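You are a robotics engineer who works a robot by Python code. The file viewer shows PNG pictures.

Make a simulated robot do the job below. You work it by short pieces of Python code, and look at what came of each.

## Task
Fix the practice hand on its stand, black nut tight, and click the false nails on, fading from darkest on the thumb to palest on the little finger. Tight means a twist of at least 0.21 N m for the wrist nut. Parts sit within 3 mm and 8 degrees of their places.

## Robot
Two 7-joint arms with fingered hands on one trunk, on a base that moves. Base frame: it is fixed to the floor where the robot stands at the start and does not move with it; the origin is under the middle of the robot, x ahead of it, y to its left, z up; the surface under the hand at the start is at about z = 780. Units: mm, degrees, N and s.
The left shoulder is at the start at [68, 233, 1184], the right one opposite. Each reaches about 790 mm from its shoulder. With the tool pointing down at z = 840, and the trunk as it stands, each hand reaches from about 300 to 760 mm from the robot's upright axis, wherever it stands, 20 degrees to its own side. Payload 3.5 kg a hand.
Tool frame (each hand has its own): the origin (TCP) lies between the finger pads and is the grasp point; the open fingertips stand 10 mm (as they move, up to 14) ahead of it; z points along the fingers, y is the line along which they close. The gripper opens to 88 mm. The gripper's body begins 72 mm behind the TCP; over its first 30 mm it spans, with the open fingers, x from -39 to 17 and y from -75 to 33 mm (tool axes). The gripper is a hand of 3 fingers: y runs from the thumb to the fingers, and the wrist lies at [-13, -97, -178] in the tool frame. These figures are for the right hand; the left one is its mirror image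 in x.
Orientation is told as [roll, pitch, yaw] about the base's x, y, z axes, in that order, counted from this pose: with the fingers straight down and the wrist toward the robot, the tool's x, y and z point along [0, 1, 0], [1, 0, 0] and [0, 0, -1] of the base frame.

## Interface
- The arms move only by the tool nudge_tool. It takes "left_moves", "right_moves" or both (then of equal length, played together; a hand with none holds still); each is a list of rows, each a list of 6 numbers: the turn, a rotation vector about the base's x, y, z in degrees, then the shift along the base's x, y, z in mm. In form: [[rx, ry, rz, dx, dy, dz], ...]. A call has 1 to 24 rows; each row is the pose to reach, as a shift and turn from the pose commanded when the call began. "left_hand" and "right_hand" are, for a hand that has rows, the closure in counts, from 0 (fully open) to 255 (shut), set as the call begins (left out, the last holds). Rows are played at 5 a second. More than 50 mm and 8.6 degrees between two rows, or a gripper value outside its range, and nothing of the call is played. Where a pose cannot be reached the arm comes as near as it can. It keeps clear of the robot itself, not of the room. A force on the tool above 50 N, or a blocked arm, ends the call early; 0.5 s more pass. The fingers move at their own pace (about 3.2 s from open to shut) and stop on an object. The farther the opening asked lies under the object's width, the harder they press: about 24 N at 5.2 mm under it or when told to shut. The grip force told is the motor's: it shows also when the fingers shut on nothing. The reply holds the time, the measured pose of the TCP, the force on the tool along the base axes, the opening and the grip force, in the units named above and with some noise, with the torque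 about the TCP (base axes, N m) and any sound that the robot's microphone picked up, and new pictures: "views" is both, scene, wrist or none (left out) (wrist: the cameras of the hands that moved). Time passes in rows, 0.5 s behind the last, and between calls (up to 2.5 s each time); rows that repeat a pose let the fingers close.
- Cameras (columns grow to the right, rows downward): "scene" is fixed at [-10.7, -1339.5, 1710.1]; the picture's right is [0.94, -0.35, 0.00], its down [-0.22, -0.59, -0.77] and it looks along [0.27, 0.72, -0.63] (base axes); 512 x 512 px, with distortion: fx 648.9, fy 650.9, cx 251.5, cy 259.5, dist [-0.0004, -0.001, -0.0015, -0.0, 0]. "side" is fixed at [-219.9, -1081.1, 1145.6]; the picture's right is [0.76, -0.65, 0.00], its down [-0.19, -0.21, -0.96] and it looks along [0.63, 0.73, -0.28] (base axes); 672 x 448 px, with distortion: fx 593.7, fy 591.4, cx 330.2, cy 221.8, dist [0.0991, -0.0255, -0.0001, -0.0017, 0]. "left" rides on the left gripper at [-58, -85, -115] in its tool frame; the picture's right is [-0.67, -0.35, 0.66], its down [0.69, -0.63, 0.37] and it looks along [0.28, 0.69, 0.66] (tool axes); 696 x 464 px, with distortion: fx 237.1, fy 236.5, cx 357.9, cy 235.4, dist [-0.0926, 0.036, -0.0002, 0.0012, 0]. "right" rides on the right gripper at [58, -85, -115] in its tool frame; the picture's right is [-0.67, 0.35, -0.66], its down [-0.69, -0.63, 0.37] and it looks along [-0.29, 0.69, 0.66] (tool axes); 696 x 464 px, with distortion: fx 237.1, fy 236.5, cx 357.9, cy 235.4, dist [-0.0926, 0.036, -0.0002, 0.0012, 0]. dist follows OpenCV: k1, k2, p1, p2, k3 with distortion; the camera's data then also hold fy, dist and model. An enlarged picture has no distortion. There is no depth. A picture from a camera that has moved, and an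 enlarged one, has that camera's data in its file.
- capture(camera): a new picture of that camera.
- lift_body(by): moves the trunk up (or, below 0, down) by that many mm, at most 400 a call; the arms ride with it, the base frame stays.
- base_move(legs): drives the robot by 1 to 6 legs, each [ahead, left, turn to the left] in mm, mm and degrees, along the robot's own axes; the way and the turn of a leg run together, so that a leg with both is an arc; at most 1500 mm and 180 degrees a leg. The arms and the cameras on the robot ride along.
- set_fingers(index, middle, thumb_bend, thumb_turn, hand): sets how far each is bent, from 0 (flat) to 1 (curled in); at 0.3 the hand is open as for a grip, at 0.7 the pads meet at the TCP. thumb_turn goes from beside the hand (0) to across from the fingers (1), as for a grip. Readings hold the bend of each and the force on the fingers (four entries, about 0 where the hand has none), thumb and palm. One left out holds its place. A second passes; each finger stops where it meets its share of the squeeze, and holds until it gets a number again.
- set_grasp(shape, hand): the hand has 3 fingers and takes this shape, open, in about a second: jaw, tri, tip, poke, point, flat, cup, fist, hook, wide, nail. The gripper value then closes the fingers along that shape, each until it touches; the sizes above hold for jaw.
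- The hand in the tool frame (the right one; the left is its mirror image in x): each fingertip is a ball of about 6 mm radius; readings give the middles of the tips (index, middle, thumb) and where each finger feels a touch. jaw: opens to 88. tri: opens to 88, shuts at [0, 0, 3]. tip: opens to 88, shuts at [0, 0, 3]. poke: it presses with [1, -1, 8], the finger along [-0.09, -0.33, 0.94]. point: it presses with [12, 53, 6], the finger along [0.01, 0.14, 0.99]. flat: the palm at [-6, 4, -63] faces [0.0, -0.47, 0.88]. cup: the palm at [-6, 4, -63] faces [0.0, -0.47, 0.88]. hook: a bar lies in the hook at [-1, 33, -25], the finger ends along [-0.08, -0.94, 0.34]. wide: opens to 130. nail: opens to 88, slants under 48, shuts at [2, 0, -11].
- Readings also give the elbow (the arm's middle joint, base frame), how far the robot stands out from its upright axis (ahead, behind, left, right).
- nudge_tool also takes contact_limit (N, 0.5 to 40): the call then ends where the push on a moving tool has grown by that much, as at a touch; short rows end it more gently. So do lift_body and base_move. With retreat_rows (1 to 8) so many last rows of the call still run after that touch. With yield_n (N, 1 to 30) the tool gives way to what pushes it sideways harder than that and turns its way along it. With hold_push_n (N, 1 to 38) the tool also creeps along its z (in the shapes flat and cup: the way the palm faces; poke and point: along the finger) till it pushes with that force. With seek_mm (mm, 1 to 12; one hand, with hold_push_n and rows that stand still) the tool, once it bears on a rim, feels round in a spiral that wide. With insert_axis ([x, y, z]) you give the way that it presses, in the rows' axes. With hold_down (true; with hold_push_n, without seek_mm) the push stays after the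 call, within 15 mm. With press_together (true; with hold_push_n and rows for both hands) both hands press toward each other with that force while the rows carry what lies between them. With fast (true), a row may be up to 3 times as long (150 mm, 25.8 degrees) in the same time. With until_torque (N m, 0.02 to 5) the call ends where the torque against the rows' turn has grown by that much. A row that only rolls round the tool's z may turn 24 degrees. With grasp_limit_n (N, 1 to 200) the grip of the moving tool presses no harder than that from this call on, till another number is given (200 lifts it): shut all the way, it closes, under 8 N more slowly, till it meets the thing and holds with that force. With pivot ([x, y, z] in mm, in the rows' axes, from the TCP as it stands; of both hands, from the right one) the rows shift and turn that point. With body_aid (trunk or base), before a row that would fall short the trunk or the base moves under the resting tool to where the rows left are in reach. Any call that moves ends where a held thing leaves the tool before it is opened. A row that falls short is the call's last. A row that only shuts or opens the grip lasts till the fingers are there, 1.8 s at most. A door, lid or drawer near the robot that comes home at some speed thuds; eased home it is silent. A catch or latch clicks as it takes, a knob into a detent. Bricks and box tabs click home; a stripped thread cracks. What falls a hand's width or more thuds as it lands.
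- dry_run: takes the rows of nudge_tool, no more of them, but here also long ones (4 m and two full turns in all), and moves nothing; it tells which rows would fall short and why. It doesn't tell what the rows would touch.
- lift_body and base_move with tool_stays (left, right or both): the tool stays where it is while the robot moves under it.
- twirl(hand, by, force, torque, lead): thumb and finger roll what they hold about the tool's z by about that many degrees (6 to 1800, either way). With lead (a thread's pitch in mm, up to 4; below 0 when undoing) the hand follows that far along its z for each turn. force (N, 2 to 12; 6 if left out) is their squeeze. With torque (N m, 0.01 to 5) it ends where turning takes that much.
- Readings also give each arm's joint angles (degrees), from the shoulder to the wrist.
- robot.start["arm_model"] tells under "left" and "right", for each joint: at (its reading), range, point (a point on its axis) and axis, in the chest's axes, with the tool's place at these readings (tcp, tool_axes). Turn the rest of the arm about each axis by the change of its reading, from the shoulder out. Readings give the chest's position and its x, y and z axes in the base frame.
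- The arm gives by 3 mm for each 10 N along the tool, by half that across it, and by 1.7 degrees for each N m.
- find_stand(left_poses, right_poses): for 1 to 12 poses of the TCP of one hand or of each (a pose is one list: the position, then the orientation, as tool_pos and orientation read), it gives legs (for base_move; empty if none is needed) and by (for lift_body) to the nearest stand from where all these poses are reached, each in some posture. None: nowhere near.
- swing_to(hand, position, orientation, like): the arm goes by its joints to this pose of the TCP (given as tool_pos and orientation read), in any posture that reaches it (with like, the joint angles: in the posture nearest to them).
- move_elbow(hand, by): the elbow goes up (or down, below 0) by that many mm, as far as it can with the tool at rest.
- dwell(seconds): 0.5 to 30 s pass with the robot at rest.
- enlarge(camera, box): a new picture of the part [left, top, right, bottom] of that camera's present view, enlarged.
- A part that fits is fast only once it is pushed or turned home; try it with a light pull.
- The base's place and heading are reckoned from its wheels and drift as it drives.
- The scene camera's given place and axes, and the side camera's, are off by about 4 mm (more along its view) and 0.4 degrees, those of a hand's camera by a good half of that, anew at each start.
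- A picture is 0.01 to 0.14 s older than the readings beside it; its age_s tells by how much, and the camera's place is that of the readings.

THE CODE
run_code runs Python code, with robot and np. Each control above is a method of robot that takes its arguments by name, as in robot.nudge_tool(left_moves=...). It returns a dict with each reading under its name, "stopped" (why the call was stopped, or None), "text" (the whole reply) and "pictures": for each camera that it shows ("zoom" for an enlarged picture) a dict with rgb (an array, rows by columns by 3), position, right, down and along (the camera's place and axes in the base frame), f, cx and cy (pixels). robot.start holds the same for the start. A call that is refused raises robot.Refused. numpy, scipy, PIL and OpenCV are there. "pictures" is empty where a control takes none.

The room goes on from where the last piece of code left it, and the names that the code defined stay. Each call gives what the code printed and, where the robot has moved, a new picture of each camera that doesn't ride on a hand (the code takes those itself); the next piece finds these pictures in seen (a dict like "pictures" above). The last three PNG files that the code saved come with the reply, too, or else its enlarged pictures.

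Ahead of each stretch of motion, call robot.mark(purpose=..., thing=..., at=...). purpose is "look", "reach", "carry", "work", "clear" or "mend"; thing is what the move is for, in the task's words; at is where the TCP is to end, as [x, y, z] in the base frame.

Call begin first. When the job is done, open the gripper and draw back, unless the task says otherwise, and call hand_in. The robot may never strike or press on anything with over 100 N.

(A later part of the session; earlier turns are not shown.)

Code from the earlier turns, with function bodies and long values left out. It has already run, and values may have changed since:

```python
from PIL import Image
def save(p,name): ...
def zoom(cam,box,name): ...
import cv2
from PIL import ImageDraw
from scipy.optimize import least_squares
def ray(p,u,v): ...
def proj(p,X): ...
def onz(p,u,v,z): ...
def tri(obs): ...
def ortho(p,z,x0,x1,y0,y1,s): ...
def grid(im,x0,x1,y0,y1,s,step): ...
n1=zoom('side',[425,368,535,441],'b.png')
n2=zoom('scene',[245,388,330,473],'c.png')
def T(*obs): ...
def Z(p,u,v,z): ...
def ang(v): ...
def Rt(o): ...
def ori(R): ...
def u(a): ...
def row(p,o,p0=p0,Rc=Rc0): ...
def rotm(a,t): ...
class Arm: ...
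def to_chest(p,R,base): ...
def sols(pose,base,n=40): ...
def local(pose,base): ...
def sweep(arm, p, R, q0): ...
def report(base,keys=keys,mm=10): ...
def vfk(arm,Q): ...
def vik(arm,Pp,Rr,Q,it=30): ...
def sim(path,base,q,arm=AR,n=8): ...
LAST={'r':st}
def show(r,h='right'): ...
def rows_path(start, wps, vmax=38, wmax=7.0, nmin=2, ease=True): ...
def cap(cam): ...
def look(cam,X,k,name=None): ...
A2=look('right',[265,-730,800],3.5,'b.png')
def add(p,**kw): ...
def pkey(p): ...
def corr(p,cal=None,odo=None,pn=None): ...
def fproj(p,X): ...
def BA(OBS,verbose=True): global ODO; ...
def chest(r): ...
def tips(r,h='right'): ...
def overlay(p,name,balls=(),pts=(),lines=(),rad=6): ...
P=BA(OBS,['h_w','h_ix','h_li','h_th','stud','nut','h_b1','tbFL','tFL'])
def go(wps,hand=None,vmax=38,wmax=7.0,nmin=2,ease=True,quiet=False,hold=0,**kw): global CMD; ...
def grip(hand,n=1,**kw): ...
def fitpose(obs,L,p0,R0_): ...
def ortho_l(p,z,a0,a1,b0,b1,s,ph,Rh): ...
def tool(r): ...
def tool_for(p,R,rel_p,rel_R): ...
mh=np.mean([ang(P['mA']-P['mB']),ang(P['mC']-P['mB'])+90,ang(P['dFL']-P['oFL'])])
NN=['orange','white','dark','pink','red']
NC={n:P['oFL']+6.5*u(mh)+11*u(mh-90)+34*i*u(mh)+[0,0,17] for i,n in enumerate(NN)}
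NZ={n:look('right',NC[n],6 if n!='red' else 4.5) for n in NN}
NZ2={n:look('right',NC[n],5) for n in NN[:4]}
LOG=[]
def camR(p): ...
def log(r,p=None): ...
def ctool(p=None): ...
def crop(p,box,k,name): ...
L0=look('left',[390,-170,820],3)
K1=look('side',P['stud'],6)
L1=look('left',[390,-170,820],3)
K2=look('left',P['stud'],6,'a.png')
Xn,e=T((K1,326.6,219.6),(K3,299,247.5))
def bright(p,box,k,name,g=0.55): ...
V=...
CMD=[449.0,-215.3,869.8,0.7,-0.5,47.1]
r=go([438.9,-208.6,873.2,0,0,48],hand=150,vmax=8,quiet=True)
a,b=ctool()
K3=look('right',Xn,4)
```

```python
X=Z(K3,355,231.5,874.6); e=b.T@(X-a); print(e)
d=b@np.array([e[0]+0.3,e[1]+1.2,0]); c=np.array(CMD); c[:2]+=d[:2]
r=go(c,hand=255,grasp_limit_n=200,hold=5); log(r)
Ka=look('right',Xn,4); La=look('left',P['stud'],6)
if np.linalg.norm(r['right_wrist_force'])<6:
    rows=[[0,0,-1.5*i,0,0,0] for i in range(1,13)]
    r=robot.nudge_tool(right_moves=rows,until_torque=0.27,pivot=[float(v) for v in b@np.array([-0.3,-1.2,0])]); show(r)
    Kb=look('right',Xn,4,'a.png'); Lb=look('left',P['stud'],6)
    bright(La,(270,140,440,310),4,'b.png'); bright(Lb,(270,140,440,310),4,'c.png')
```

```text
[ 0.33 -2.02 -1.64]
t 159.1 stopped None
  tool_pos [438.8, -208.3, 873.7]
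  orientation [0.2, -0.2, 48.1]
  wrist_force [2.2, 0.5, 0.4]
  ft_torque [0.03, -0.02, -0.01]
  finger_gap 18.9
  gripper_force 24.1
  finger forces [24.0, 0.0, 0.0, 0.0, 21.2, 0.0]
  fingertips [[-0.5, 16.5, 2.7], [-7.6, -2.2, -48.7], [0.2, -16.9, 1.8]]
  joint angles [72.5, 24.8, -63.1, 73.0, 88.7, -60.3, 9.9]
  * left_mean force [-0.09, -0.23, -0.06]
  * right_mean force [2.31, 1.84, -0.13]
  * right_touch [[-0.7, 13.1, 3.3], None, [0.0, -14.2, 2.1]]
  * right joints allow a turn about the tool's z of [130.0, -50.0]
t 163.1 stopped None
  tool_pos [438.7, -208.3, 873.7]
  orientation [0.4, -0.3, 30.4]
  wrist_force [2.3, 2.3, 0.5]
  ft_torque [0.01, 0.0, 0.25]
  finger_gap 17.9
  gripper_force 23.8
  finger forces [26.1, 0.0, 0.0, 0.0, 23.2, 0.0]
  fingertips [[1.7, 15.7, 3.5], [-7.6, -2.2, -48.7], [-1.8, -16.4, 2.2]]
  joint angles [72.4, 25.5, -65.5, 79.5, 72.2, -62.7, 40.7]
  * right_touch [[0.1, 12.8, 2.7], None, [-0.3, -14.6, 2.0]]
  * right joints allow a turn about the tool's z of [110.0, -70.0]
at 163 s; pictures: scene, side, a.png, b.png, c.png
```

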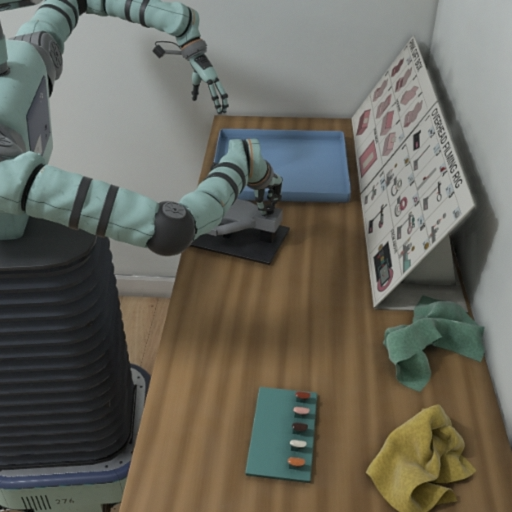

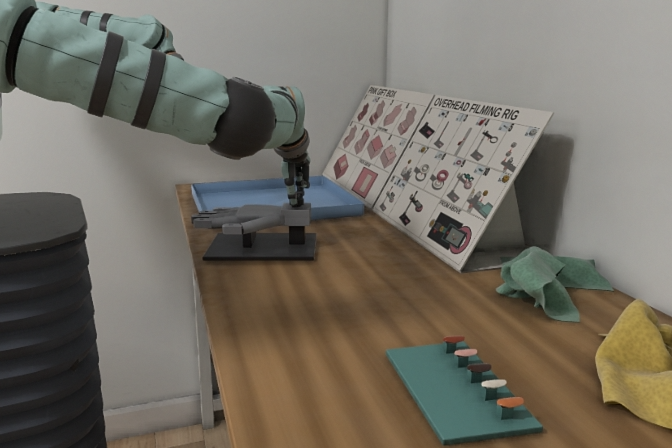

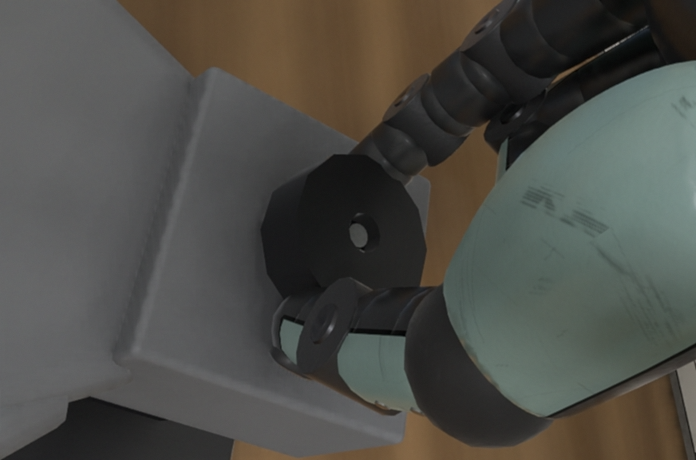

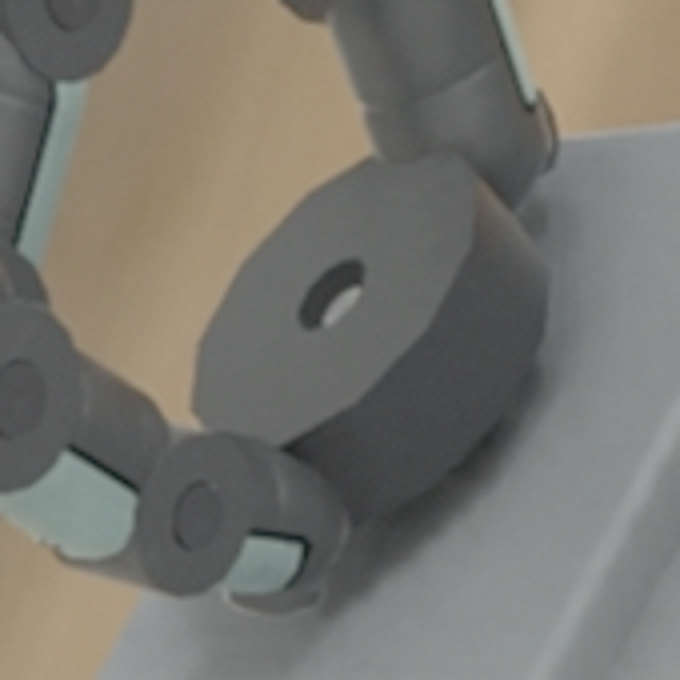

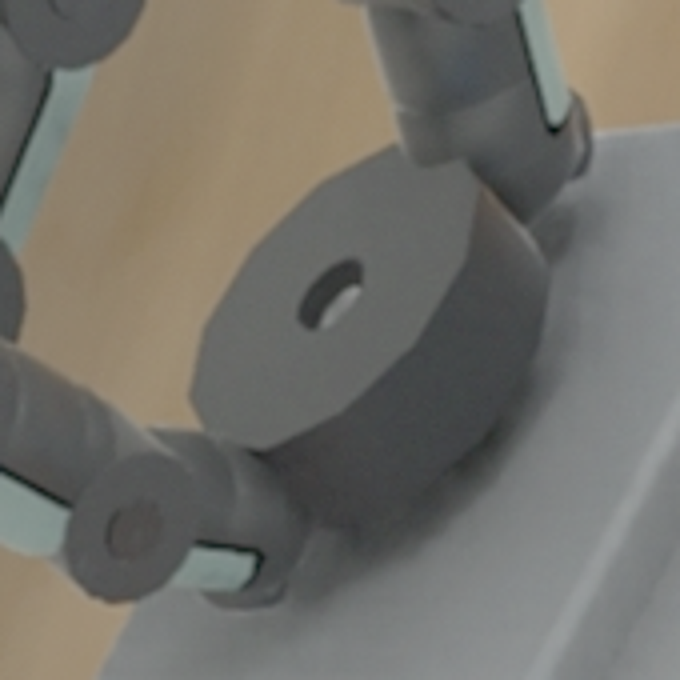

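```python
a,b=ctool()
r=robot.nudge_tool(right_moves=[[0,0,-1.5*i,0,0,0] for i in range(1,5)],until_torque=0.08,pivot=[float(v) for v in b@np.array([-0.3,-1.2,0])]); show(r); log(r)
Lc=look('left',P['stud'],6); bright(Lc,(270,140,440,310),4,'c.png')
```

```text
t 164.3 stopped None
  tool_pos [439.0, -208.7, 873.7]
  orientation [0.3, -0.2, 24.5]
  wrist_force [1.8, 0.9, -0.7]
  ft_torque [0.02, -0.02, 0.32]
  finger_gap 17.9
  gripper_force 24.1
  finger forces [25.5, 0.0, 0.1, 0.1, 23.7, 0.0]
  fingertips [[1.7, 15.7, 3.5], [-7.6, -2.2, -48.7], [0.0, -17.6, 2.3]]
  joint angles [72.3, 25.0, -65.8, 80.8, 68.1, -65.9, 50.6]
  * right_touch [[0.6, 13.5, 4.3], None, [0.0, -13.7, 2.1]]
  * right joints allow a turn about the tool's z of [100.0, -70.0]
at 164 s; pictures: scene, side, c.png
```

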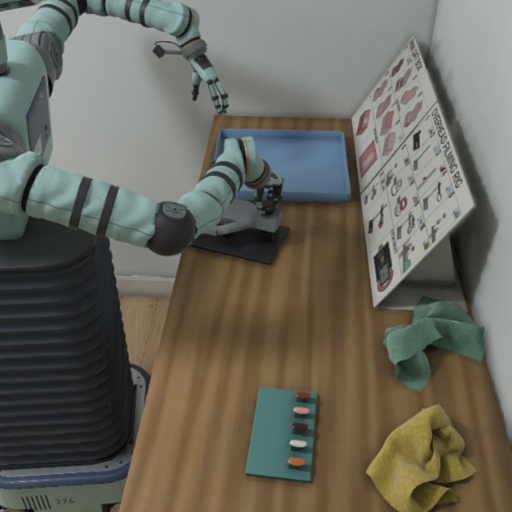

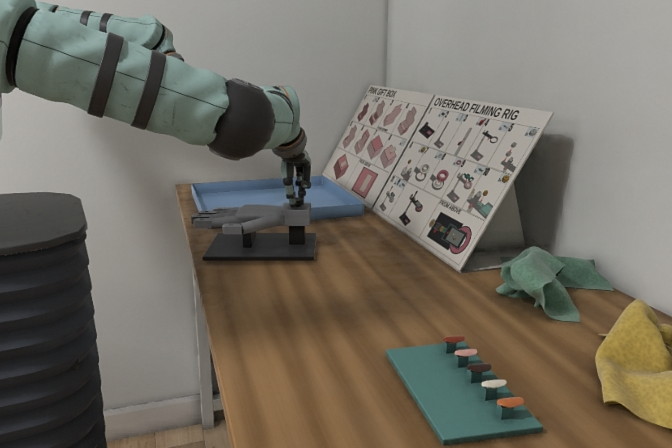

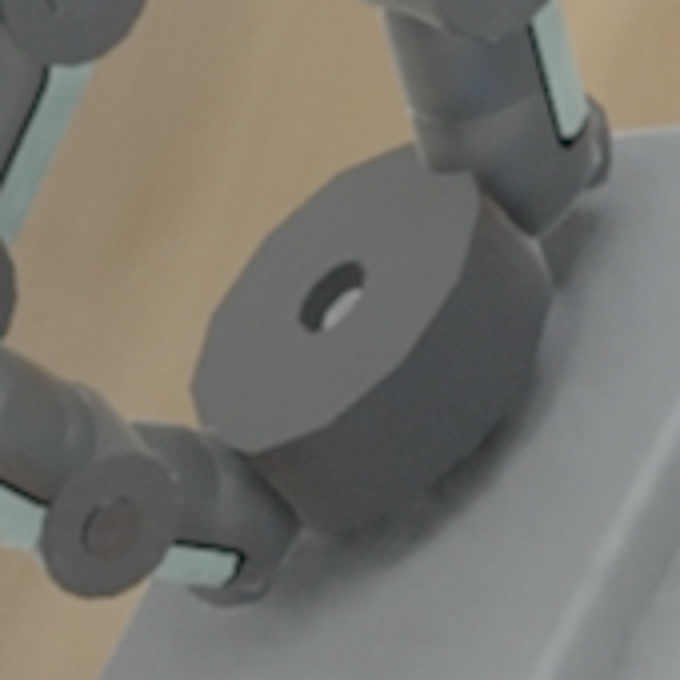

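```python
Rm=rotm([0,0,1],np.radians(mh-90))
HC={n:np.array([*(P['oFL']+6.5*u(mh)+6.5*u(mh-90)+34.05*i*u(mh))[:2],0]) for i,n in enumerate(NN)}
def ortho_n(p,z,c,R,a0=-16,a1=26,b0=-14,b1=14,s=8):
    A,B=np.meshgrid(np.arange(a0,a1,1/s),np.arange(b1,b0,-1/s))
    X=np.stack([A.ravel(),B.ravel(),np.zeros(A.size)],1)@R.T+[c[0],c[1],z]
    uv=proj(corr(p),X).astype('float32')
    im=(255*(np.asarray(p['rgb'])/255.)**0.7).astype('uint8')
    return np.array(grid(cv2.remap(im,uv[:,0].reshape(A.shape),uv[:,1].reshape(A.shape),cv2.INTER_CUBIC),a0,a1,b0,b1,s,5))
SD={n:look('side',NC[n],6) for n in NN}
Image.fromarray(np.vstack([np.hstack([ortho_n(p,804.5,HC[n],Rm) for p in (NZ[n],n2,A2)]) for n in NN])).save('a.png')
ims=[]
for n in NN:
    x,y=proj(corr(SD[n]),NC[n])[0].astype(int); ims.append(np.array(Image.fromarray((255*(np.asarray(SD[n]['rgb'])/255.)**0.7).astype('uint8')).crop((x-100,y-45,x+100,y+55)).resize((600,300),Image.BICUBIC)))
Image.fromarray(np.vstack([np.hstack(ims[:2]),np.hstack(ims[2:4]),np.hstack([ims[4],ims[4]*0])])).save('b.png')
```

```text
at 164 s; pictures: a.png, b.png
```

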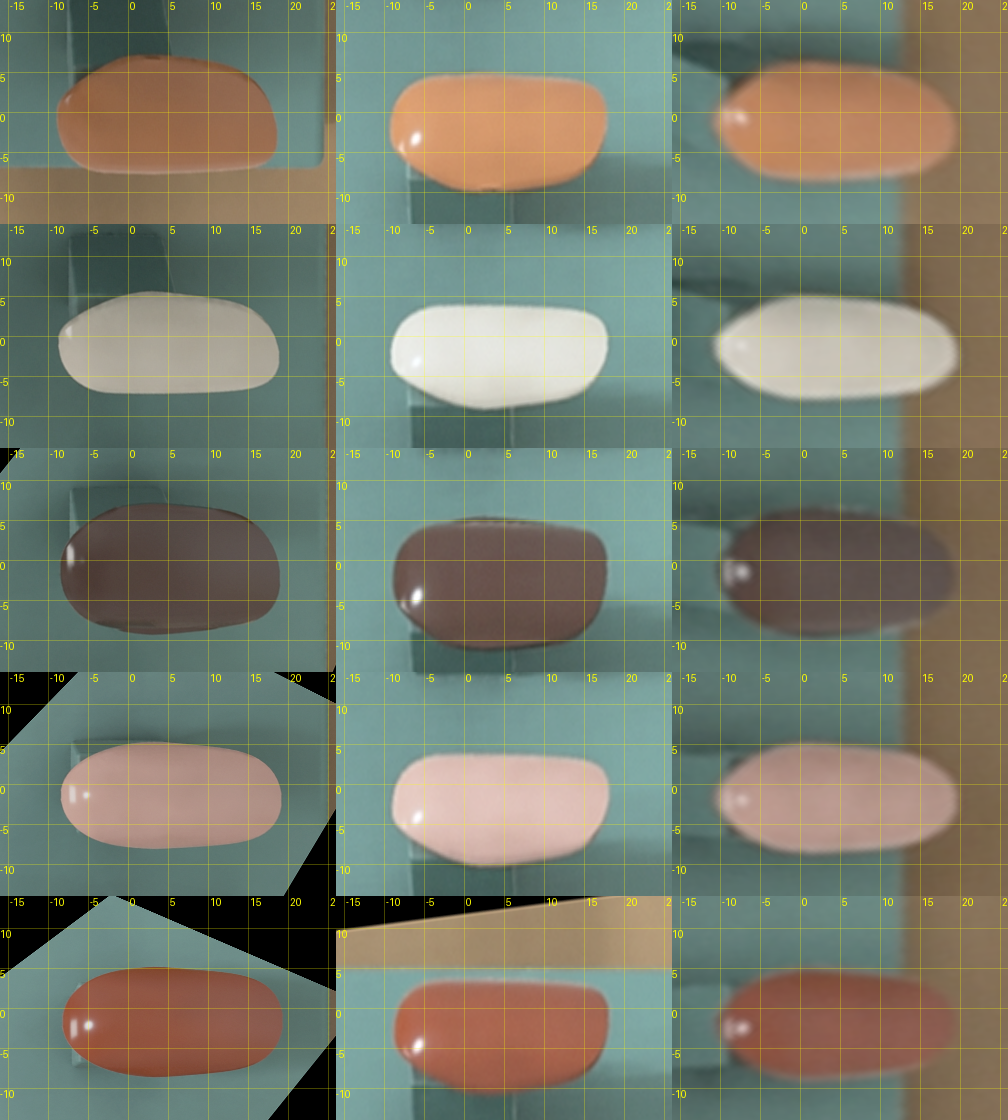

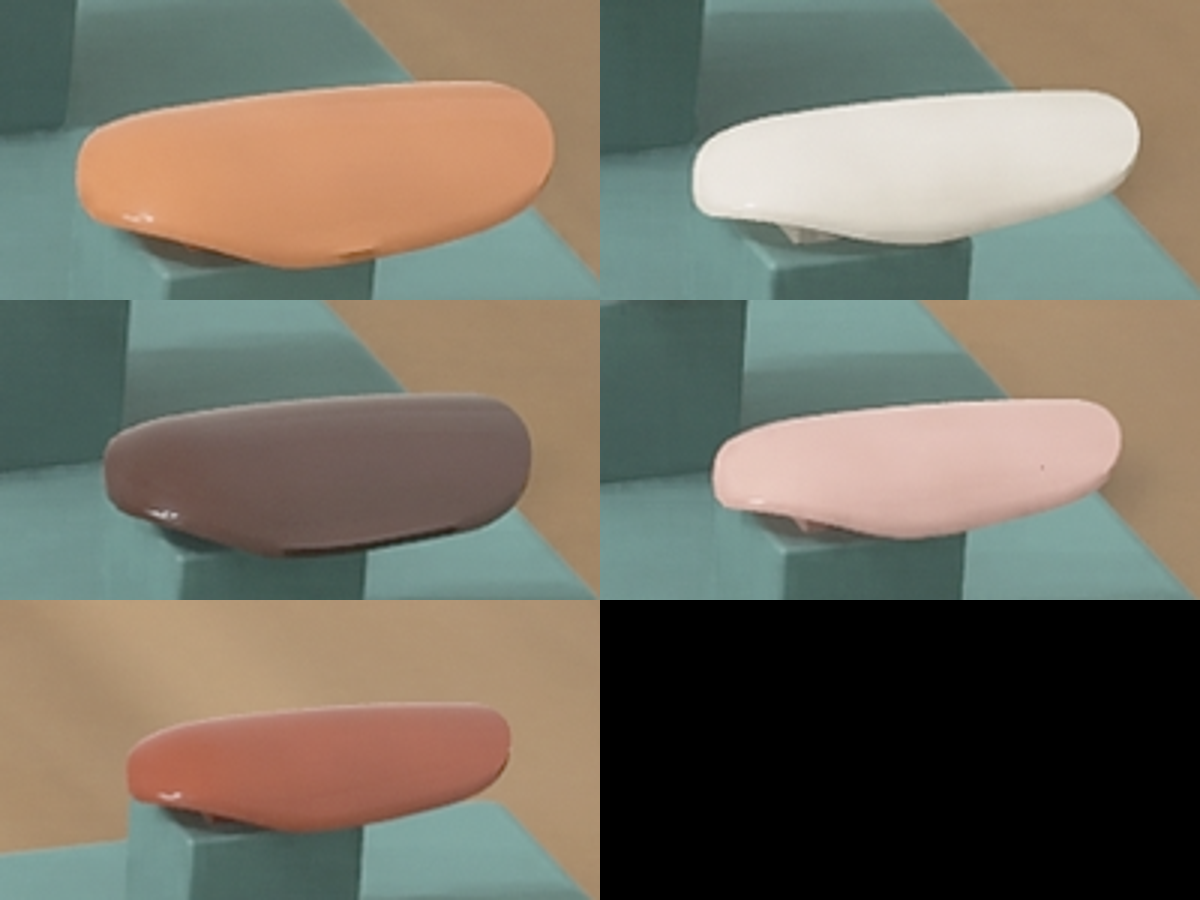

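```python
def nail_pts(sh_,W):
    a0,a1,am,p0,q0,p1,q1,h,e,c,zt,th=sh_
    t=np.sin(np.linspace(0,np.pi/2,12)); out=[]
    A=np.concatenate([am+(a0-am)*t,am+(a1-am)*t]); w=np.concatenate([(np.maximum(1-t**p0,0))**(1/q0),(np.maximum(1-t**p1,0))**(1/q1)])
    s=np.linspace(-1,1,11)
    B=np.outer(w,s); AA=np.repeat(A[:,None],11,1); Zz=zt-h*np.abs(B)**e-c*((AA-4.5)/13.5)**2
    top=np.stack([AA.ravel(),B.ravel()*W/2,Zz.ravel()],1)
    return np.vstack([top,top-[0,0,th]])
def seg(p,n,X,rad=19):
    q=corr(p); im=cv2.GaussianBlur(np.asarray(p['rgb']).astype('float32'),(0,0),0.8); R_,G_,B_=im[...,0],im[...,1],im[...,2]
    if n=='white': m=(R_>0.86*G_)&(B_>0.7*R_)&(R_>70)
    else: m=(R_>0.98*G_)
    if n in('red','orange'): m&=~((R_<1.55*G_)&(R_>1.2*G_)&(B_<0.75*G_)); m=cv2.morphologyEx(m.astype('uint8'),cv2.MORPH_CLOSE,np.ones((3,3)))>0
    m=cv2.morphologyEx(m.astype('uint8'),cv2.MORPH_OPEN,np.ones((7,7)))
    k,lab=cv2.connectedComponents(m); x,y=proj(q,X)[0].astype(int)
    return lab==lab[y,x]
DIR=np.stack([np.cos(np.linspace(0,2*np.pi,48,endpoint=False)),np.sin(np.linspace(0,2*np.pi,48,endpoint=False))])
def support(m): 
    y,x=np.nonzero(m); return (np.stack([x,y],1)@DIR).max(0)
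def vproj(p,X):
    X=X-p['position']; z=X@p['along']; return np.stack([p['cx']+p['f']*(X@p['right'])/z,p['cy']+p['f']*(X@p['down'])/z],1)
data=[]
for n in NN:
    for k,p in (('r1',NZ[n]),('r2',NZ2.get(n)),('sc',n2),('sd',SD[n]),('a2',A2)):
        if p is None: continue
        m=seg(p,n,NC[n])
        if m[0].any() or m[-1].any() or m[:,0].any() or m[:,-1].any(): print('edge',n,k); continue
        q=corr(p); data.append((n,k,q,support(m),q['f']/((NC[n]-q['position'])@q['along'])))
VK=['r1','r2','sc','sd','a2']
def res(x):
    sh_=x[:12]; r_=[]
    for n,k,q,s,sc in data:
        i=NN.index(n); W,da,db,dy=x[12+4*i:16+4*i]; off=x[32+3*VK.index(k):35+3*VK.index(k)]
        X=nail_pts(sh_,W)@rotm([0,0,1],np.radians(dy)).T+[da,db,0]+off
        r_.append(((vproj(q,X@Rm.T+HC[n]+[0,0,801.5])@DIR).max(0)-s)/sc/0.15)
    r_.append(x[32:]/0.15); r_.append([(x[13:32:4].mean()+0.5)*100])
    return np.concatenate(r_)
x0=np.concatenate([[-8.5,18.5,3,2.3,2.3,2.8,2.8,4,2,0.5,5,1],np.ravel([[w,-.5,-1.2,0] for w in (14.3,12,16.3,13,13.7)]),np.zeros(15)])
s=least_squares(res,x0,loss='soft_l1',max_nfev=40)
SH=s.x[:12]; print(SH); print(s.x[12:32].reshape(5,4)); print(s.x[32:].reshape(5,3)); print(np.sqrt((s.fun[:-16].reshape(len(data),-1)**2).mean(1))*0.15)
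NW={n:s.x[12+4*i] for i,n in enumerate(NN)}
NP={n:HC[n]+[0,0,801.5]+Rm@np.array([s.x[13+4*i],s.x[14+4*i],0]) for i,n in enumerate(NN)}; print(NP)
for n in NN:
    p=n2; x,y=proj(corr(p),NP[n]+Rm@[6,0,4])[0].astype(int); c=np.asarray(p['rgb'])[y-6:y+6,x-12:x+12].reshape(-1,3).mean(0); print(n,c,c@[.2126,.7152,.0722])
print(T((n1,375,127),(n2,275,347)),T((n1,470,243),(n2,263,455)))
```

```text
edge dark sd
edge dark a2
edge pink sd
edge pink a2
code48:5: RuntimeWarning: divide by zero encountered in power
  A=np.concatenate([am+(a0-am)*t,am+(a1-am)*t]); w=np.concatenate([(np.maximum(1-t**p0,0))**(1/q0),(np.maximum(1-t**p1,0))**(1/q1)])
numpy/_core/numeric.py:995: RuntimeWarning: invalid value encountered in multiply
  return multiply(a.ravel()[:, newaxis], b.ravel()[newaxis, :], out)
code48:35: RuntimeWarning: invalid value encountered in matmul
  X=nail_pts(sh_,W)@rotm([0,0,1],np.radians(dy)).T+[da,db,0]+off
code48:7: RuntimeWarning: divide by zero encountered in power
  B=np.outer(w,s); AA=np.repeat(A[:,None],11,1); Zz=zt-h*np.abs(B)**e-c*((AA-4.5)/13.5)**2
[-8.04 19.    3.34  2.35  1.92  3.51  2.27 -1.22  0.   -1.68  1.67  1.4 ]
[[14.23 -0.78 -1.23 -0.74]
 [12.17 -0.6  -1.47 -0.1 ]
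 [15.34 -0.47 -1.55  0.37]
 [13.06 -0.36 -1.81  0.17]
 [13.65 -0.29 -1.97 -0.62]]
[[-0.03  0.35  0.22]
 [ 0.47  0.05  0.11]
 [-0.54 -0.05 -0.93]
 [-0.56 -0.3  -0.7 ]
 [-1.33 -0.02  0.  ]]
[0.13 0.21 0.17 0.15 0.45 0.16 0.18 0.19 0.19 0.42 0.11 0.12 0.39 0.11 0.11 0.16 0.15 0.16 0.27 0.33]
{'orange': array([ 255.51, -789.81,  801.5 ]), 'white': array([ 271.5 , -760.01,  801.5 ]), 'dark': array([ 287.51, -730.06,  801.5 ]), 'pink': array([ 303.42, -700.24,  801.5 ]), 'red': array([ 319.35, -670.33,  801.5 ])}
orange [196.71 122.55  76.31] 134.97447430555553
white [217.64 218.46 209.47] 217.6380423611111
dark [71.07 52.15 47.  ] 55.79672569444445
pink [210.98 171.67 161.36] 179.28391527777777
red [140.81  68.94  49.88] 82.84479722222223
(array([ 262.97, -762.1 ,  803.02]), array([0.14, 0.14])) (array([ 247.24, -791.59,  802.02]), array([0.34, 0.34]))
at 164 s; pictures: none, as the robot has not moved
```

```python
r0_=res(x0)[:-16].reshape(len(data),-1)*0.15
print([(d[0],d[1],round(float(np.abs(e).max()),1)) for d,e in zip(data,r0_)])
data=[d for d,e in zip(data,r0_) if np.abs(e).max()<3.2 and d[1]!='a2']
lo=np.concatenate([[-11,16,0,1.5,1.5,1.5,1.5,1,1.5,-1,3,0.3],np.full(35,-30.)]); hi=np.concatenate([[-6,21,6,5,5,5,5,7,5,3,8,3],np.full(35,30.)])
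s=least_squares(res,x0,loss='soft_l1',max_nfev=60,bounds=(lo,hi))
SH=s.x[:12]; print(SH); print(s.x[12:32].reshape(5,4)); print(s.x[32:].reshape(5,3)); print(np.sqrt((s.fun[:-16].reshape(len(data),-1)**2).mean(1))*0.15)
NW={n:s.x[12+4*i] for i,n in enumerate(NN)}
NP={n:HC[n]+[0,0,801.5]+Rm@np.array([s.x[13+4*i],s.x[14+4*i],0]) for i,n in enumerate(NN)}; print(NP)
from scipy.spatial import ConvexHull
def box_lines(c,R,ha,hb,z0,z1):
    C=np.array([[-ha,-hb],[ha,-hb],[ha,hb],[-ha,hb],[-ha,-hb]]); L=[np.c_[C,np.full(5,z)]@R.T+c for z in {z0,z1}]
    if z0!=z1: L+=[np.array([[*k,z0],[*k,z1]])@R.T+c for k in C[:4]]
    return L
def view(p,X,half=20,px=420,nails=(),lines=(),balls=(),g=0.65):
    q=corr(p); x,y=proj(q,X)[0]; hp=half*q['f']/((X-q['position'])@q['along']); k=px/(2*hp)
    M=np.array([[k,0,px/2-k*x],[0,k,px/2-k*y]]); im=cv2.warpAffine((255*(np.asarray(p['rgb'])/255.)**g).astype('uint8'),M,(px,px),flags=cv2.INTER_CUBIC)
    f=lambda Y:proj(q,Y)*k+M[:,2]
    I=Image.fromarray(im); d=ImageDraw.Draw(I,'RGBA')
    for n,c,R in nails:
        uv=f(nail_pts(SH,NW[n])@R.T+c); v=ConvexHull(uv).vertices; d.line([tuple(t) for t in uv[list(v)+[v[0]]]],fill=(0,255,0,170))
    for L in lines: d.line([tuple(t) for t in f(L)],fill=(255,255,0,170))
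    for B in balls:
        v=B-q['position']; v/=np.linalg.norm(v); e1=np.cross(v,[0,0,1]); e1/=np.linalg.norm(e1); e2=np.cross(v,e1)
        for t in f(np.array([B+6*(np.cos(t)*e1+np.sin(t)*e2) for t in np.linspace(0,6.28,30)])): d.ellipse([t[0]-.8,t[1]-.8,t[0]+.8,t[1]+.8],fill=(0,200,255,255))
    return np.array(I)
def sheet(ims,name,cols=3):
    ims=list(ims)
    while len(ims)%cols: ims.append(ims[0]*0)
    Image.fromarray(np.vstack([np.hstack(ims[i:i+cols]) for i in range(0,len(ims),cols)])).save(name)
sheet([view(p,NP[n]+Rm@[3,0,-3],nails=[(n,NP[n],Rm)],lines=box_lines(NP[n],Rm,6.5,5.5,-15,0.5)) for n,p in (('white',NZ['white']),('white',NZ2['white']),('white',n1),('white',n2),('dark',NZ['dark']),('dark',SD['dark']),('pink',NZ['pink']),('red',NZ['red']),('red',SD['red']))],'a.png')
```

```text
[('orange', 'r1', 1.1), ('orange', 'r2', 1.5), ('orange', 'sc', 0.4), ('orange', 'sd', 1.7), ('orange', 'a2', 1.9), ('white', 'r1', 1.3), ('white', 'r2', 1.9), ('white', 'sc', 0.6), ('white', 'sd', 1.7), ('white', 'a2', 2.1), ('dark', 'r1', 1.2), ('dark', 'r2', 1.7), ('dark', 'sc', 1.3), ('pink', 'r1', 1.1), ('pink', 'r2', 1.6), ('pink', 'sc', 1.0), ('red', 'r1', 1.2), ('red', 'sc', 1.1), ('red', 'sd', 2.0), ('red', 'a2', 2.1)]
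[-10.27  16.76   1.74   2.46   1.88   3.41   2.33   3.1    3.43   1.98   6.42   1.74]
[[13.69 -0.76 -1.34 -0.84]
 [11.51 -0.61 -1.58 -0.19]
 [15.13 -0.47 -1.7   0.29]
 [12.94 -0.36 -1.99  0.16]
 [13.45 -0.29 -2.25 -0.41]]
[[ 2.13  0.58  0.36]
 [ 2.65  0.26  0.17]
 [ 1.67 -0.23 -0.46]
 [ 1.02 -1.18 -0.16]
 [ 0.    0.    0.  ]]
[0.11 0.22 0.17 0.14 0.13 0.15 0.15 0.21 0.11 0.12 0.4  0.1  0.1  0.17 0.13 0.16 0.29]
{'orange': array([ 255.48, -789.92,  801.5 ]), 'white': array([ 271.44, -760.11,  801.5 ]), 'dark': array([ 287.44, -730.18,  801.5 ]), 'pink': array([ 303.33, -700.4 ,  801.5 ]), 'red': array([ 319.22, -670.58,  801.5 ])}
at 164 s; pictures: a.png
```

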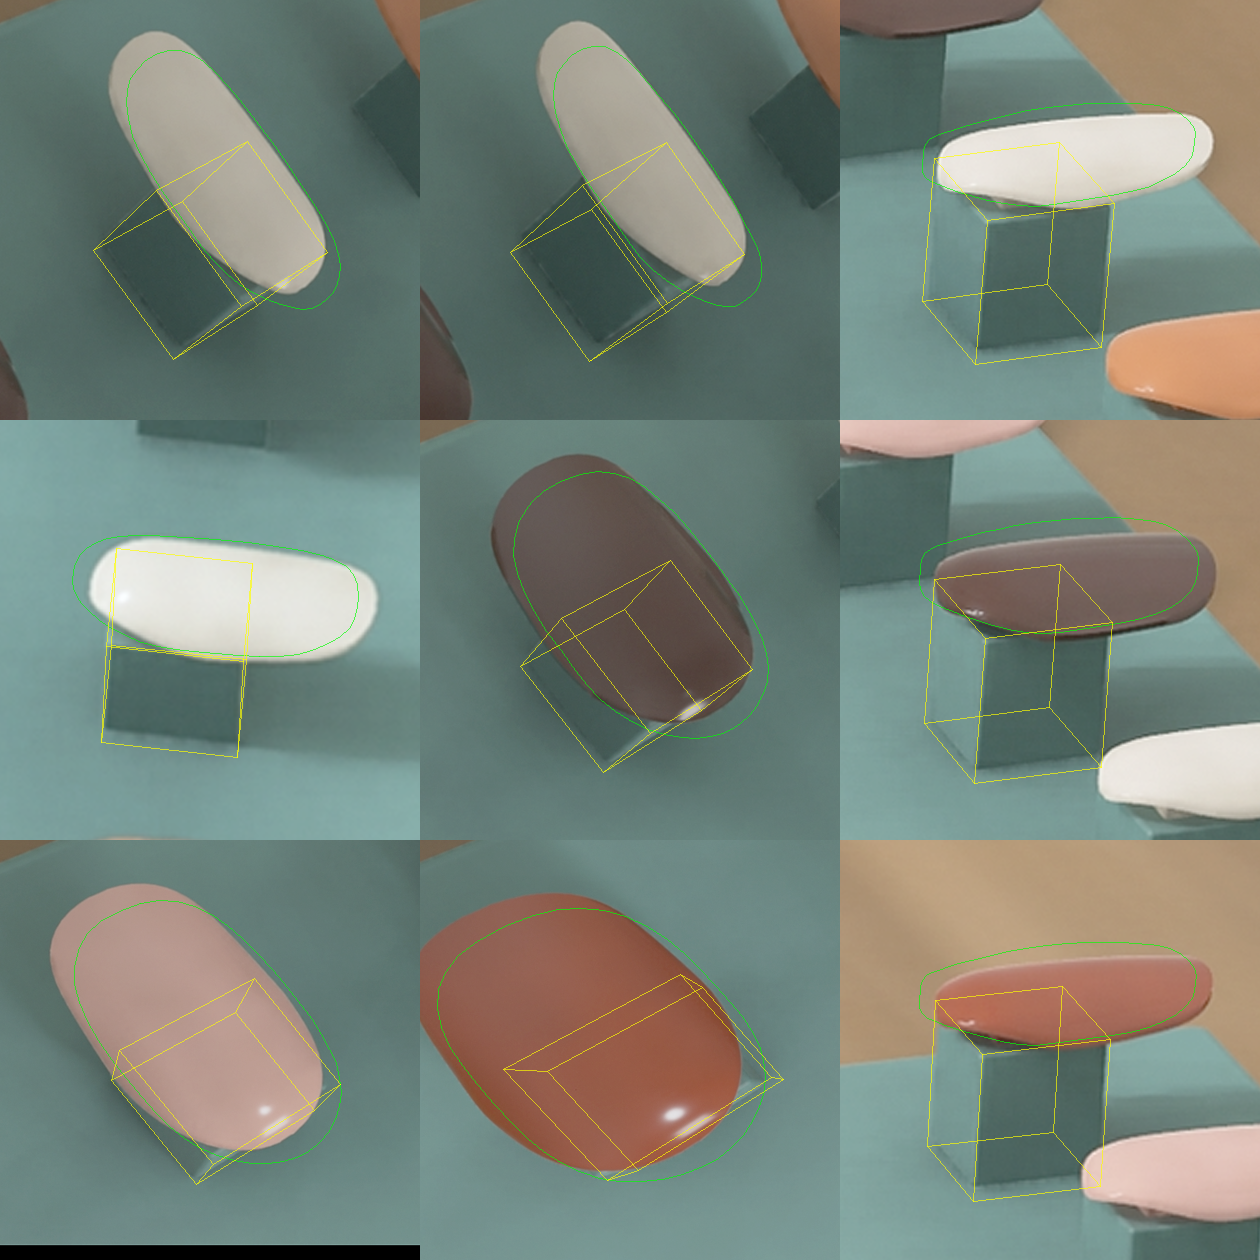

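```python
def nail_pts(sh_,W):
    a0,a1,am,p0,q0,p1,q1,h,e,c,zt,th=sh_[:12]; ac=sh_[12]
    t=np.sin(np.linspace(0,np.pi/2,14))
    A=np.concatenate([am+(a0-am)*t,am+(a1-am)*t]); w=np.concatenate([(np.maximum(1-t**p0,0))**(1/q0),(np.maximum(1-t**p1,0))**(1/q1)])
    s=np.linspace(-1,1,13)
    B=np.outer(w,s); AA=np.repeat(A[:,None],13,1); Zz=zt-h*np.abs(B)**e-c*((AA-ac)/13.5)**2
    top=np.stack([AA.ravel(),B.ravel()*W/2,Zz.ravel()],1)
    return np.vstack([top,top-[0,0,th]])
data=[d for d in data if (d[0],d[1])!=('dark','r1')]
def res(x):
    sh_=np.r_[x[:12],x[44]]; r_=[]
    for n,k,q,s,sc in data:
        i=NN.index(n); W,da,db,dy=x[12+4*i:16+4*i]; off=x[32+3*VK.index(k):35+3*VK.index(k)]
        X=nail_pts(sh_,W)@rotm([0,0,1],np.radians(dy)).T+[da,db,0]+off
        r_.append(((vproj(q,X@Rm.T+HC[n]+[0,0,802])@DIR).max(0)-s)/sc/0.5)
    r_.append(x[32:44]/0.15); r_.append([(x[13:32:4].mean()+0.5)*100])
    return np.concatenate(r_)
x0=np.r_[x0[:44],7.]
s=least_squares(res,x0,max_nfev=60,bounds=(lo[:45],hi[:45]))
SH=np.r_[s.x[:12],s.x[44]]; print(SH); print(s.x[12:32].reshape(5,4)); print(s.x[32:44].reshape(4,3)); print(np.sqrt((s.fun[:-13].reshape(len(data),-1)**2).mean(1))*0.5)
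NW={n:s.x[12+4*i] for i,n in enumerate(NN)}
NP={n:HC[n]+[0,0,802]+Rm@np.array([s.x[13+4*i],s.x[14+4*i],0]) for i,n in enumerate(NN)}; print(NP)
sheet([view(p,NP[n]+Rm@[3,0,-3],nails=[(n,NP[n],Rm)],lines=box_lines(NP[n],Rm,6.5,5.5,-14,0)) for n,p in (('white',NZ['white']),('white',n1),('white',n2),('dark',NZ['dark']),('dark',SD['dark']),('pink',NZ['pink']))],'a.png')
```

```text
[-8.23 18.88  2.94  2.24  1.91  4.11  2.16  2.74  3.72  1.61  5.02  1.73  7.06]
[[13.55 -0.77 -1.38 -0.69]
 [11.42 -0.61 -1.57 -0.12]
 [14.79 -0.43 -1.68 -0.21]
 [12.87 -0.35 -1.79  0.12]
 [13.44 -0.33 -1.9  -0.48]]
[[ 0.14  0.23  0.3 ]
 [ 0.57 -0.03  0.24]
 [-0.39 -0.16 -0.18]
 [-0.32 -0.04 -0.36]]
[0.11 0.19 0.18 0.15 0.15 0.2  0.18 0.2  0.18 0.36 0.11 0.14 0.19 0.16 0.19 0.29]
{'orange': array([ 255.45, -789.94,  802.  ]), 'white': array([ 271.44, -760.1 ,  802.  ]), 'dark': array([ 287.48, -730.19,  802.  ]), 'pink': array([ 303.44, -700.23,  802.  ]), 'red': array([ 319.34, -670.25,  802.  ])}
at 164 s; pictures: a.png
```

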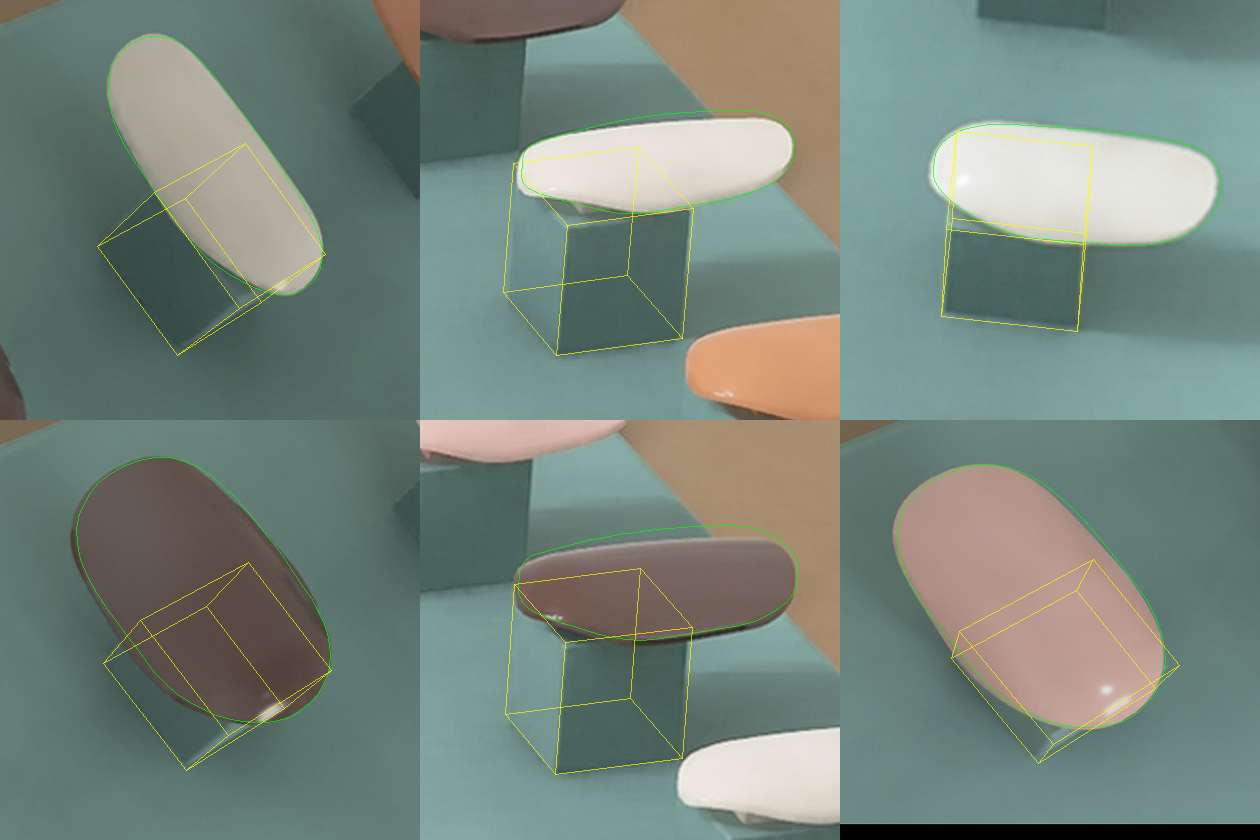

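```python
NW['dark']=15.8
a,b=ctool(); CMD=list((a+np.array(r['right_tool_pos']))/2)+[0,0,24.0]
robot.mark(purpose='clear',thing='black nut',at=[CMD[0],CMD[1],897])
r=robot.nudge_tool(right_moves=[[0]*6]*3+[[0,0,0,0,0,10],[0,0,-3,-2,-5,24]],right_hand=135); CMD=list(np.array(CMD)+[-2,-5,24,0,0,-3]); print(r['stopped'],r['right_wrist_force'],r['right_ft_torque'],r['right_finger_gap'])
PY=mh-180; PITCH=-3
PINCH=np.array([0,-1.2,3.2])
def pick_pose(n,dz=0,aa=2.0,zz=1.3):
    o=[0,PITCH,PY]; return list(NP[n]+Rm@[aa,0,zz+dz]-Rt(o)@PINCH)+o
n='dark'; tg=pick_pose(n,14)
wps=[[345,-450,895,0,-1,-45],[tg[0]+6,tg[1]+25,850,0,PITCH,PY+6],tg]
print(robot.dry_run(right_moves=rows_path(CMD,wps,42,7.5)[0])['text'])
robot.mark(purpose='reach',thing='dark brown false nail',at=[float(v) for v in pick_pose(n)[:3]])
r=go(wps,hand=188,vmax=42,wmax=7.5); log(r)
def ctips(r):
    a,b=ctool(); return (a+np.array(r['right_fingertips'])@b.T)[[0,2]]
a,b=ctool(); tp=ctips(r); print(a,ori(b),tg,(tp-NP[n])@Rm)
Vs=[look(c,NP[n]+[0,0,6],k) for c,k in (('right',4),('side',6),('scene',6))]
sheet([view(p,NP[n]+[0,0,6],half=28,px=520,nails=[(n,NP[n],Rm)],balls=tp) for p in Vs],'a.png')
S1=look('left',[315,-135,845],6,'b.png'); S2=look('scene',[320,-135,845],6,'c.png'); S3=look('side',[320,-150,845],6)
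```

```text
None [-0.2, 0.6, 0.8] [-0.03, 0.02, 0.0] 41.6
every row is in reach
right fingertips at the last pose, as now bent (base frame): [[276.0, -756.0, 819.0], [284.0, -724.0, 860.0], [302.0, -708.0, 817.0]]
t 171.8 stopped None
  tool_pos [289.9, -734.5, 818.7]
  orientation [0.2, -3.3, -117.8]
  wrist_force [-1.2, 0.1, -0.9]
  ft_torque [0.03, 0.01, -0.01]
  finger_gap 24.3
  gripper_force 0.1
  finger forces [0.0, 0.0, 0.0, 0.0, 0.1, 0.0]
  fingertips [[0.0, 16.9, 2.7], [-7.2, -2.2, -40.1], [-0.6, -17.8, 2.4]]
  joint angles [59.6, 52.4, -60.0, 55.0, 80.2, -113.5, 156.4]
  * right joints allow a turn about the tool's z of [20.0, -100.0]
[ 289.16 -736.59  818.46] [   0.16   -3.37 -117.82] [np.float64(288.7684865408558), np.float64(-732.0341440228436), np.float64(820.5584176587062), 0, -3, np.float64(-117.90489675787433)] [[  4.51 -21.91  14.76]
 [  3.86  12.75  13.02]]
at 172 s; pictures: scene, side, a.png, b.png, c.png
```

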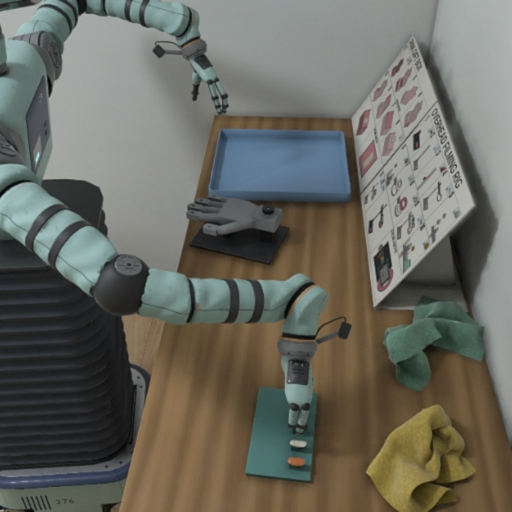

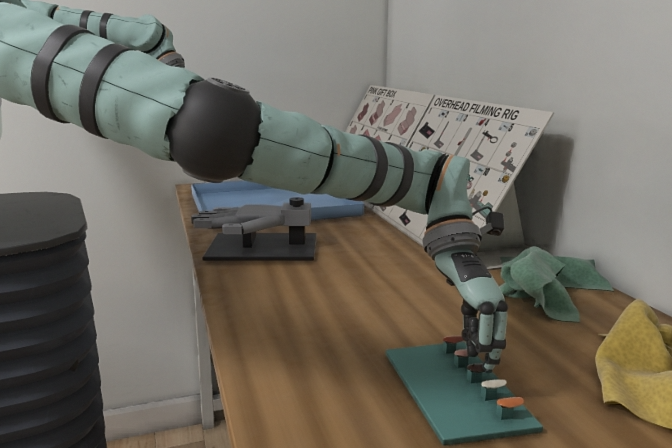

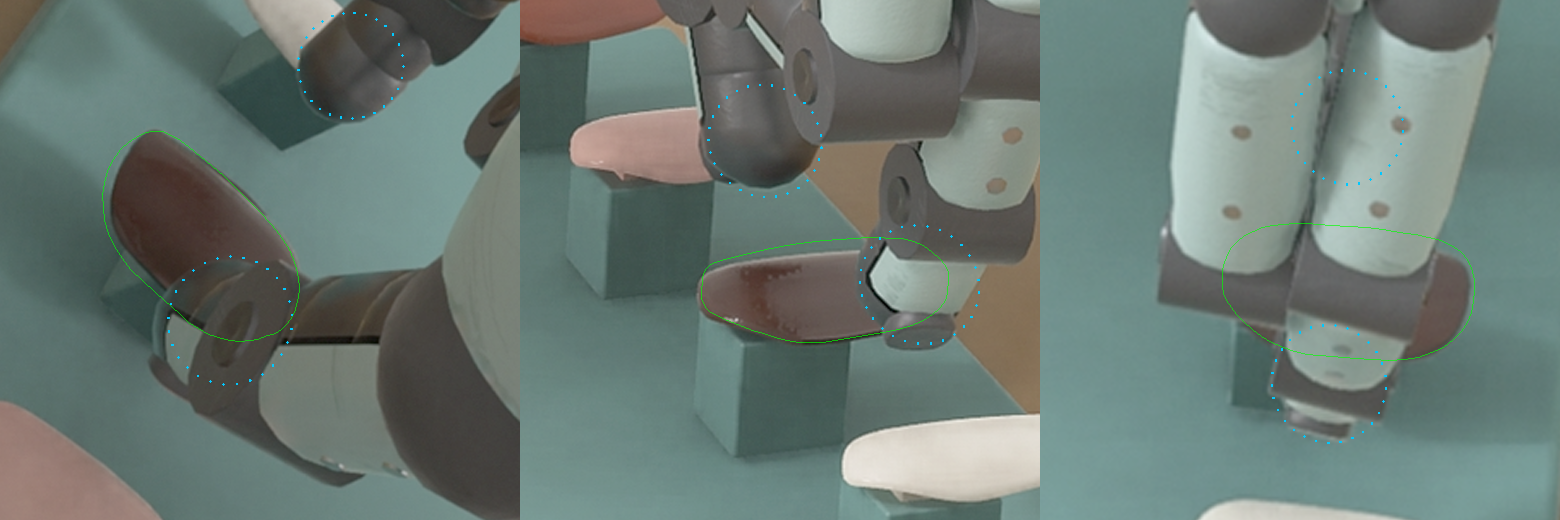

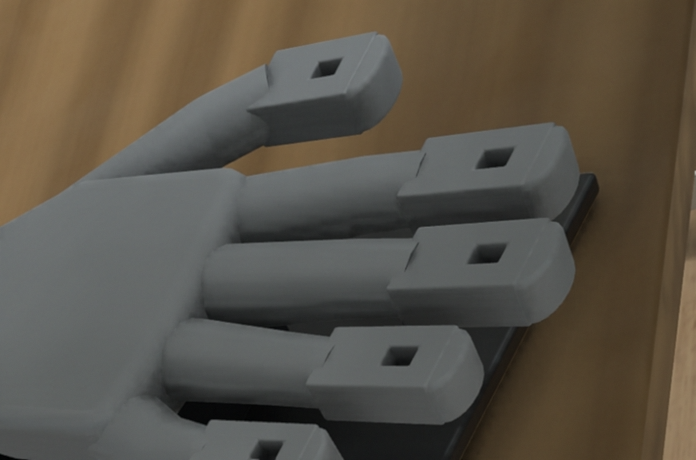

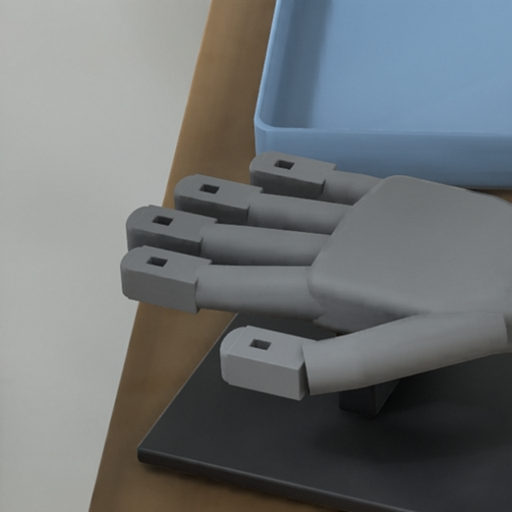

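```python
print(np.array([l[0] for l in LOG]))
PITCH=-2
def rel(d,R=np.eye(3),o=None):
    c=np.array(CMD); c[:3]+=R@np.array(d,float)
    if o is not None: c[3:]=o
    return c
r=go([rel([-2.0,4.0,-3],Rm,[0,PITCH,PY]),rel([-2.0,4.0,-12.6],Rm,[0,PITCH,PY])],vmax=4); log(r)
def at_pick(n,name='a.png'):
    global Vs
    r=LAST['r']; a,b=ctool(); tp=ctips(r); print('cam',a,ori(b),'cmd',np.round(CMD,1)); print('tips cam',(tp-NP[n])@Rm,'mid',(tp.mean(0)-NP[n])@Rm,'mid read',(tips(r)[[0,2]].mean(0)-NP[n])@Rm)
    Vs=[look(c,NP[n]+[0,0,3],k) for c,k in (('right',4),('side',6),('scene',6))]
    sheet([view(p,NP[n]+[0,0,3],half=26,px=520,nails=[(n,NP[n],Rm)],balls=tp,lines=box_lines(NP[n],Rm,6.5,5.5,-14,-14)) for p in Vs],name)
at_pick(n)
```

```text
[[  58.05  -84.7  -116.1 ]
 [  59.71  -84.85 -116.84]
 [  56.35  -83.81 -116.85]
 [  57.69  -85.64 -116.75]
 [  57.14  -87.2  -116.95]
 [  58.1   -84.47 -115.26]
 [  59.94  -85.87 -117.33]
 [  58.8   -85.68 -116.4 ]
 [  56.87  -85.05 -116.8 ]
 [  57.05  -84.87 -116.1 ]
 [  58.46  -82.96 -115.96]]
t 173.1 stopped None
  tool_pos [289.1, -728.0, 807.7]
  orientation [-0.1, -2.1, -117.8]
  wrist_force [0.3, -0.5, 0.4]
  ft_torque [0.02, -0.01, -0.02]
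  finger_gap 24.3
  gripper_force 0.0
  finger forces [0.1, 0.0, 0.1, 0.0, 0.7, 0.0]
  fingertips [[0.0, 16.9, 2.7], [-7.2, -2.2, -40.1], [-0.6, -17.8, 2.4]]
  joint angles [58.5, 51.9, -59.8, 55.5, 80.2, -112.4, 156.7]
  * right_touch [None, None, [1.1, -25.1, 1.6]]
  * right joints allow a turn about the tool's z of [20.0, -90.0]
cam [ 287.73 -728.12  806.47] [  -0.24   -2.21 -117.8 ] cmd [ 288.9 -727.6  808.     0.    -2.  -117.9]
tips cam [[ -0.73 -15.05   2.43]
 [ -1.39  19.63   1.39]] mid [-1.06  2.29  1.91] mid read [0.1  3.05 3.14]
at 173 s; pictures: scene, side, a.png
```

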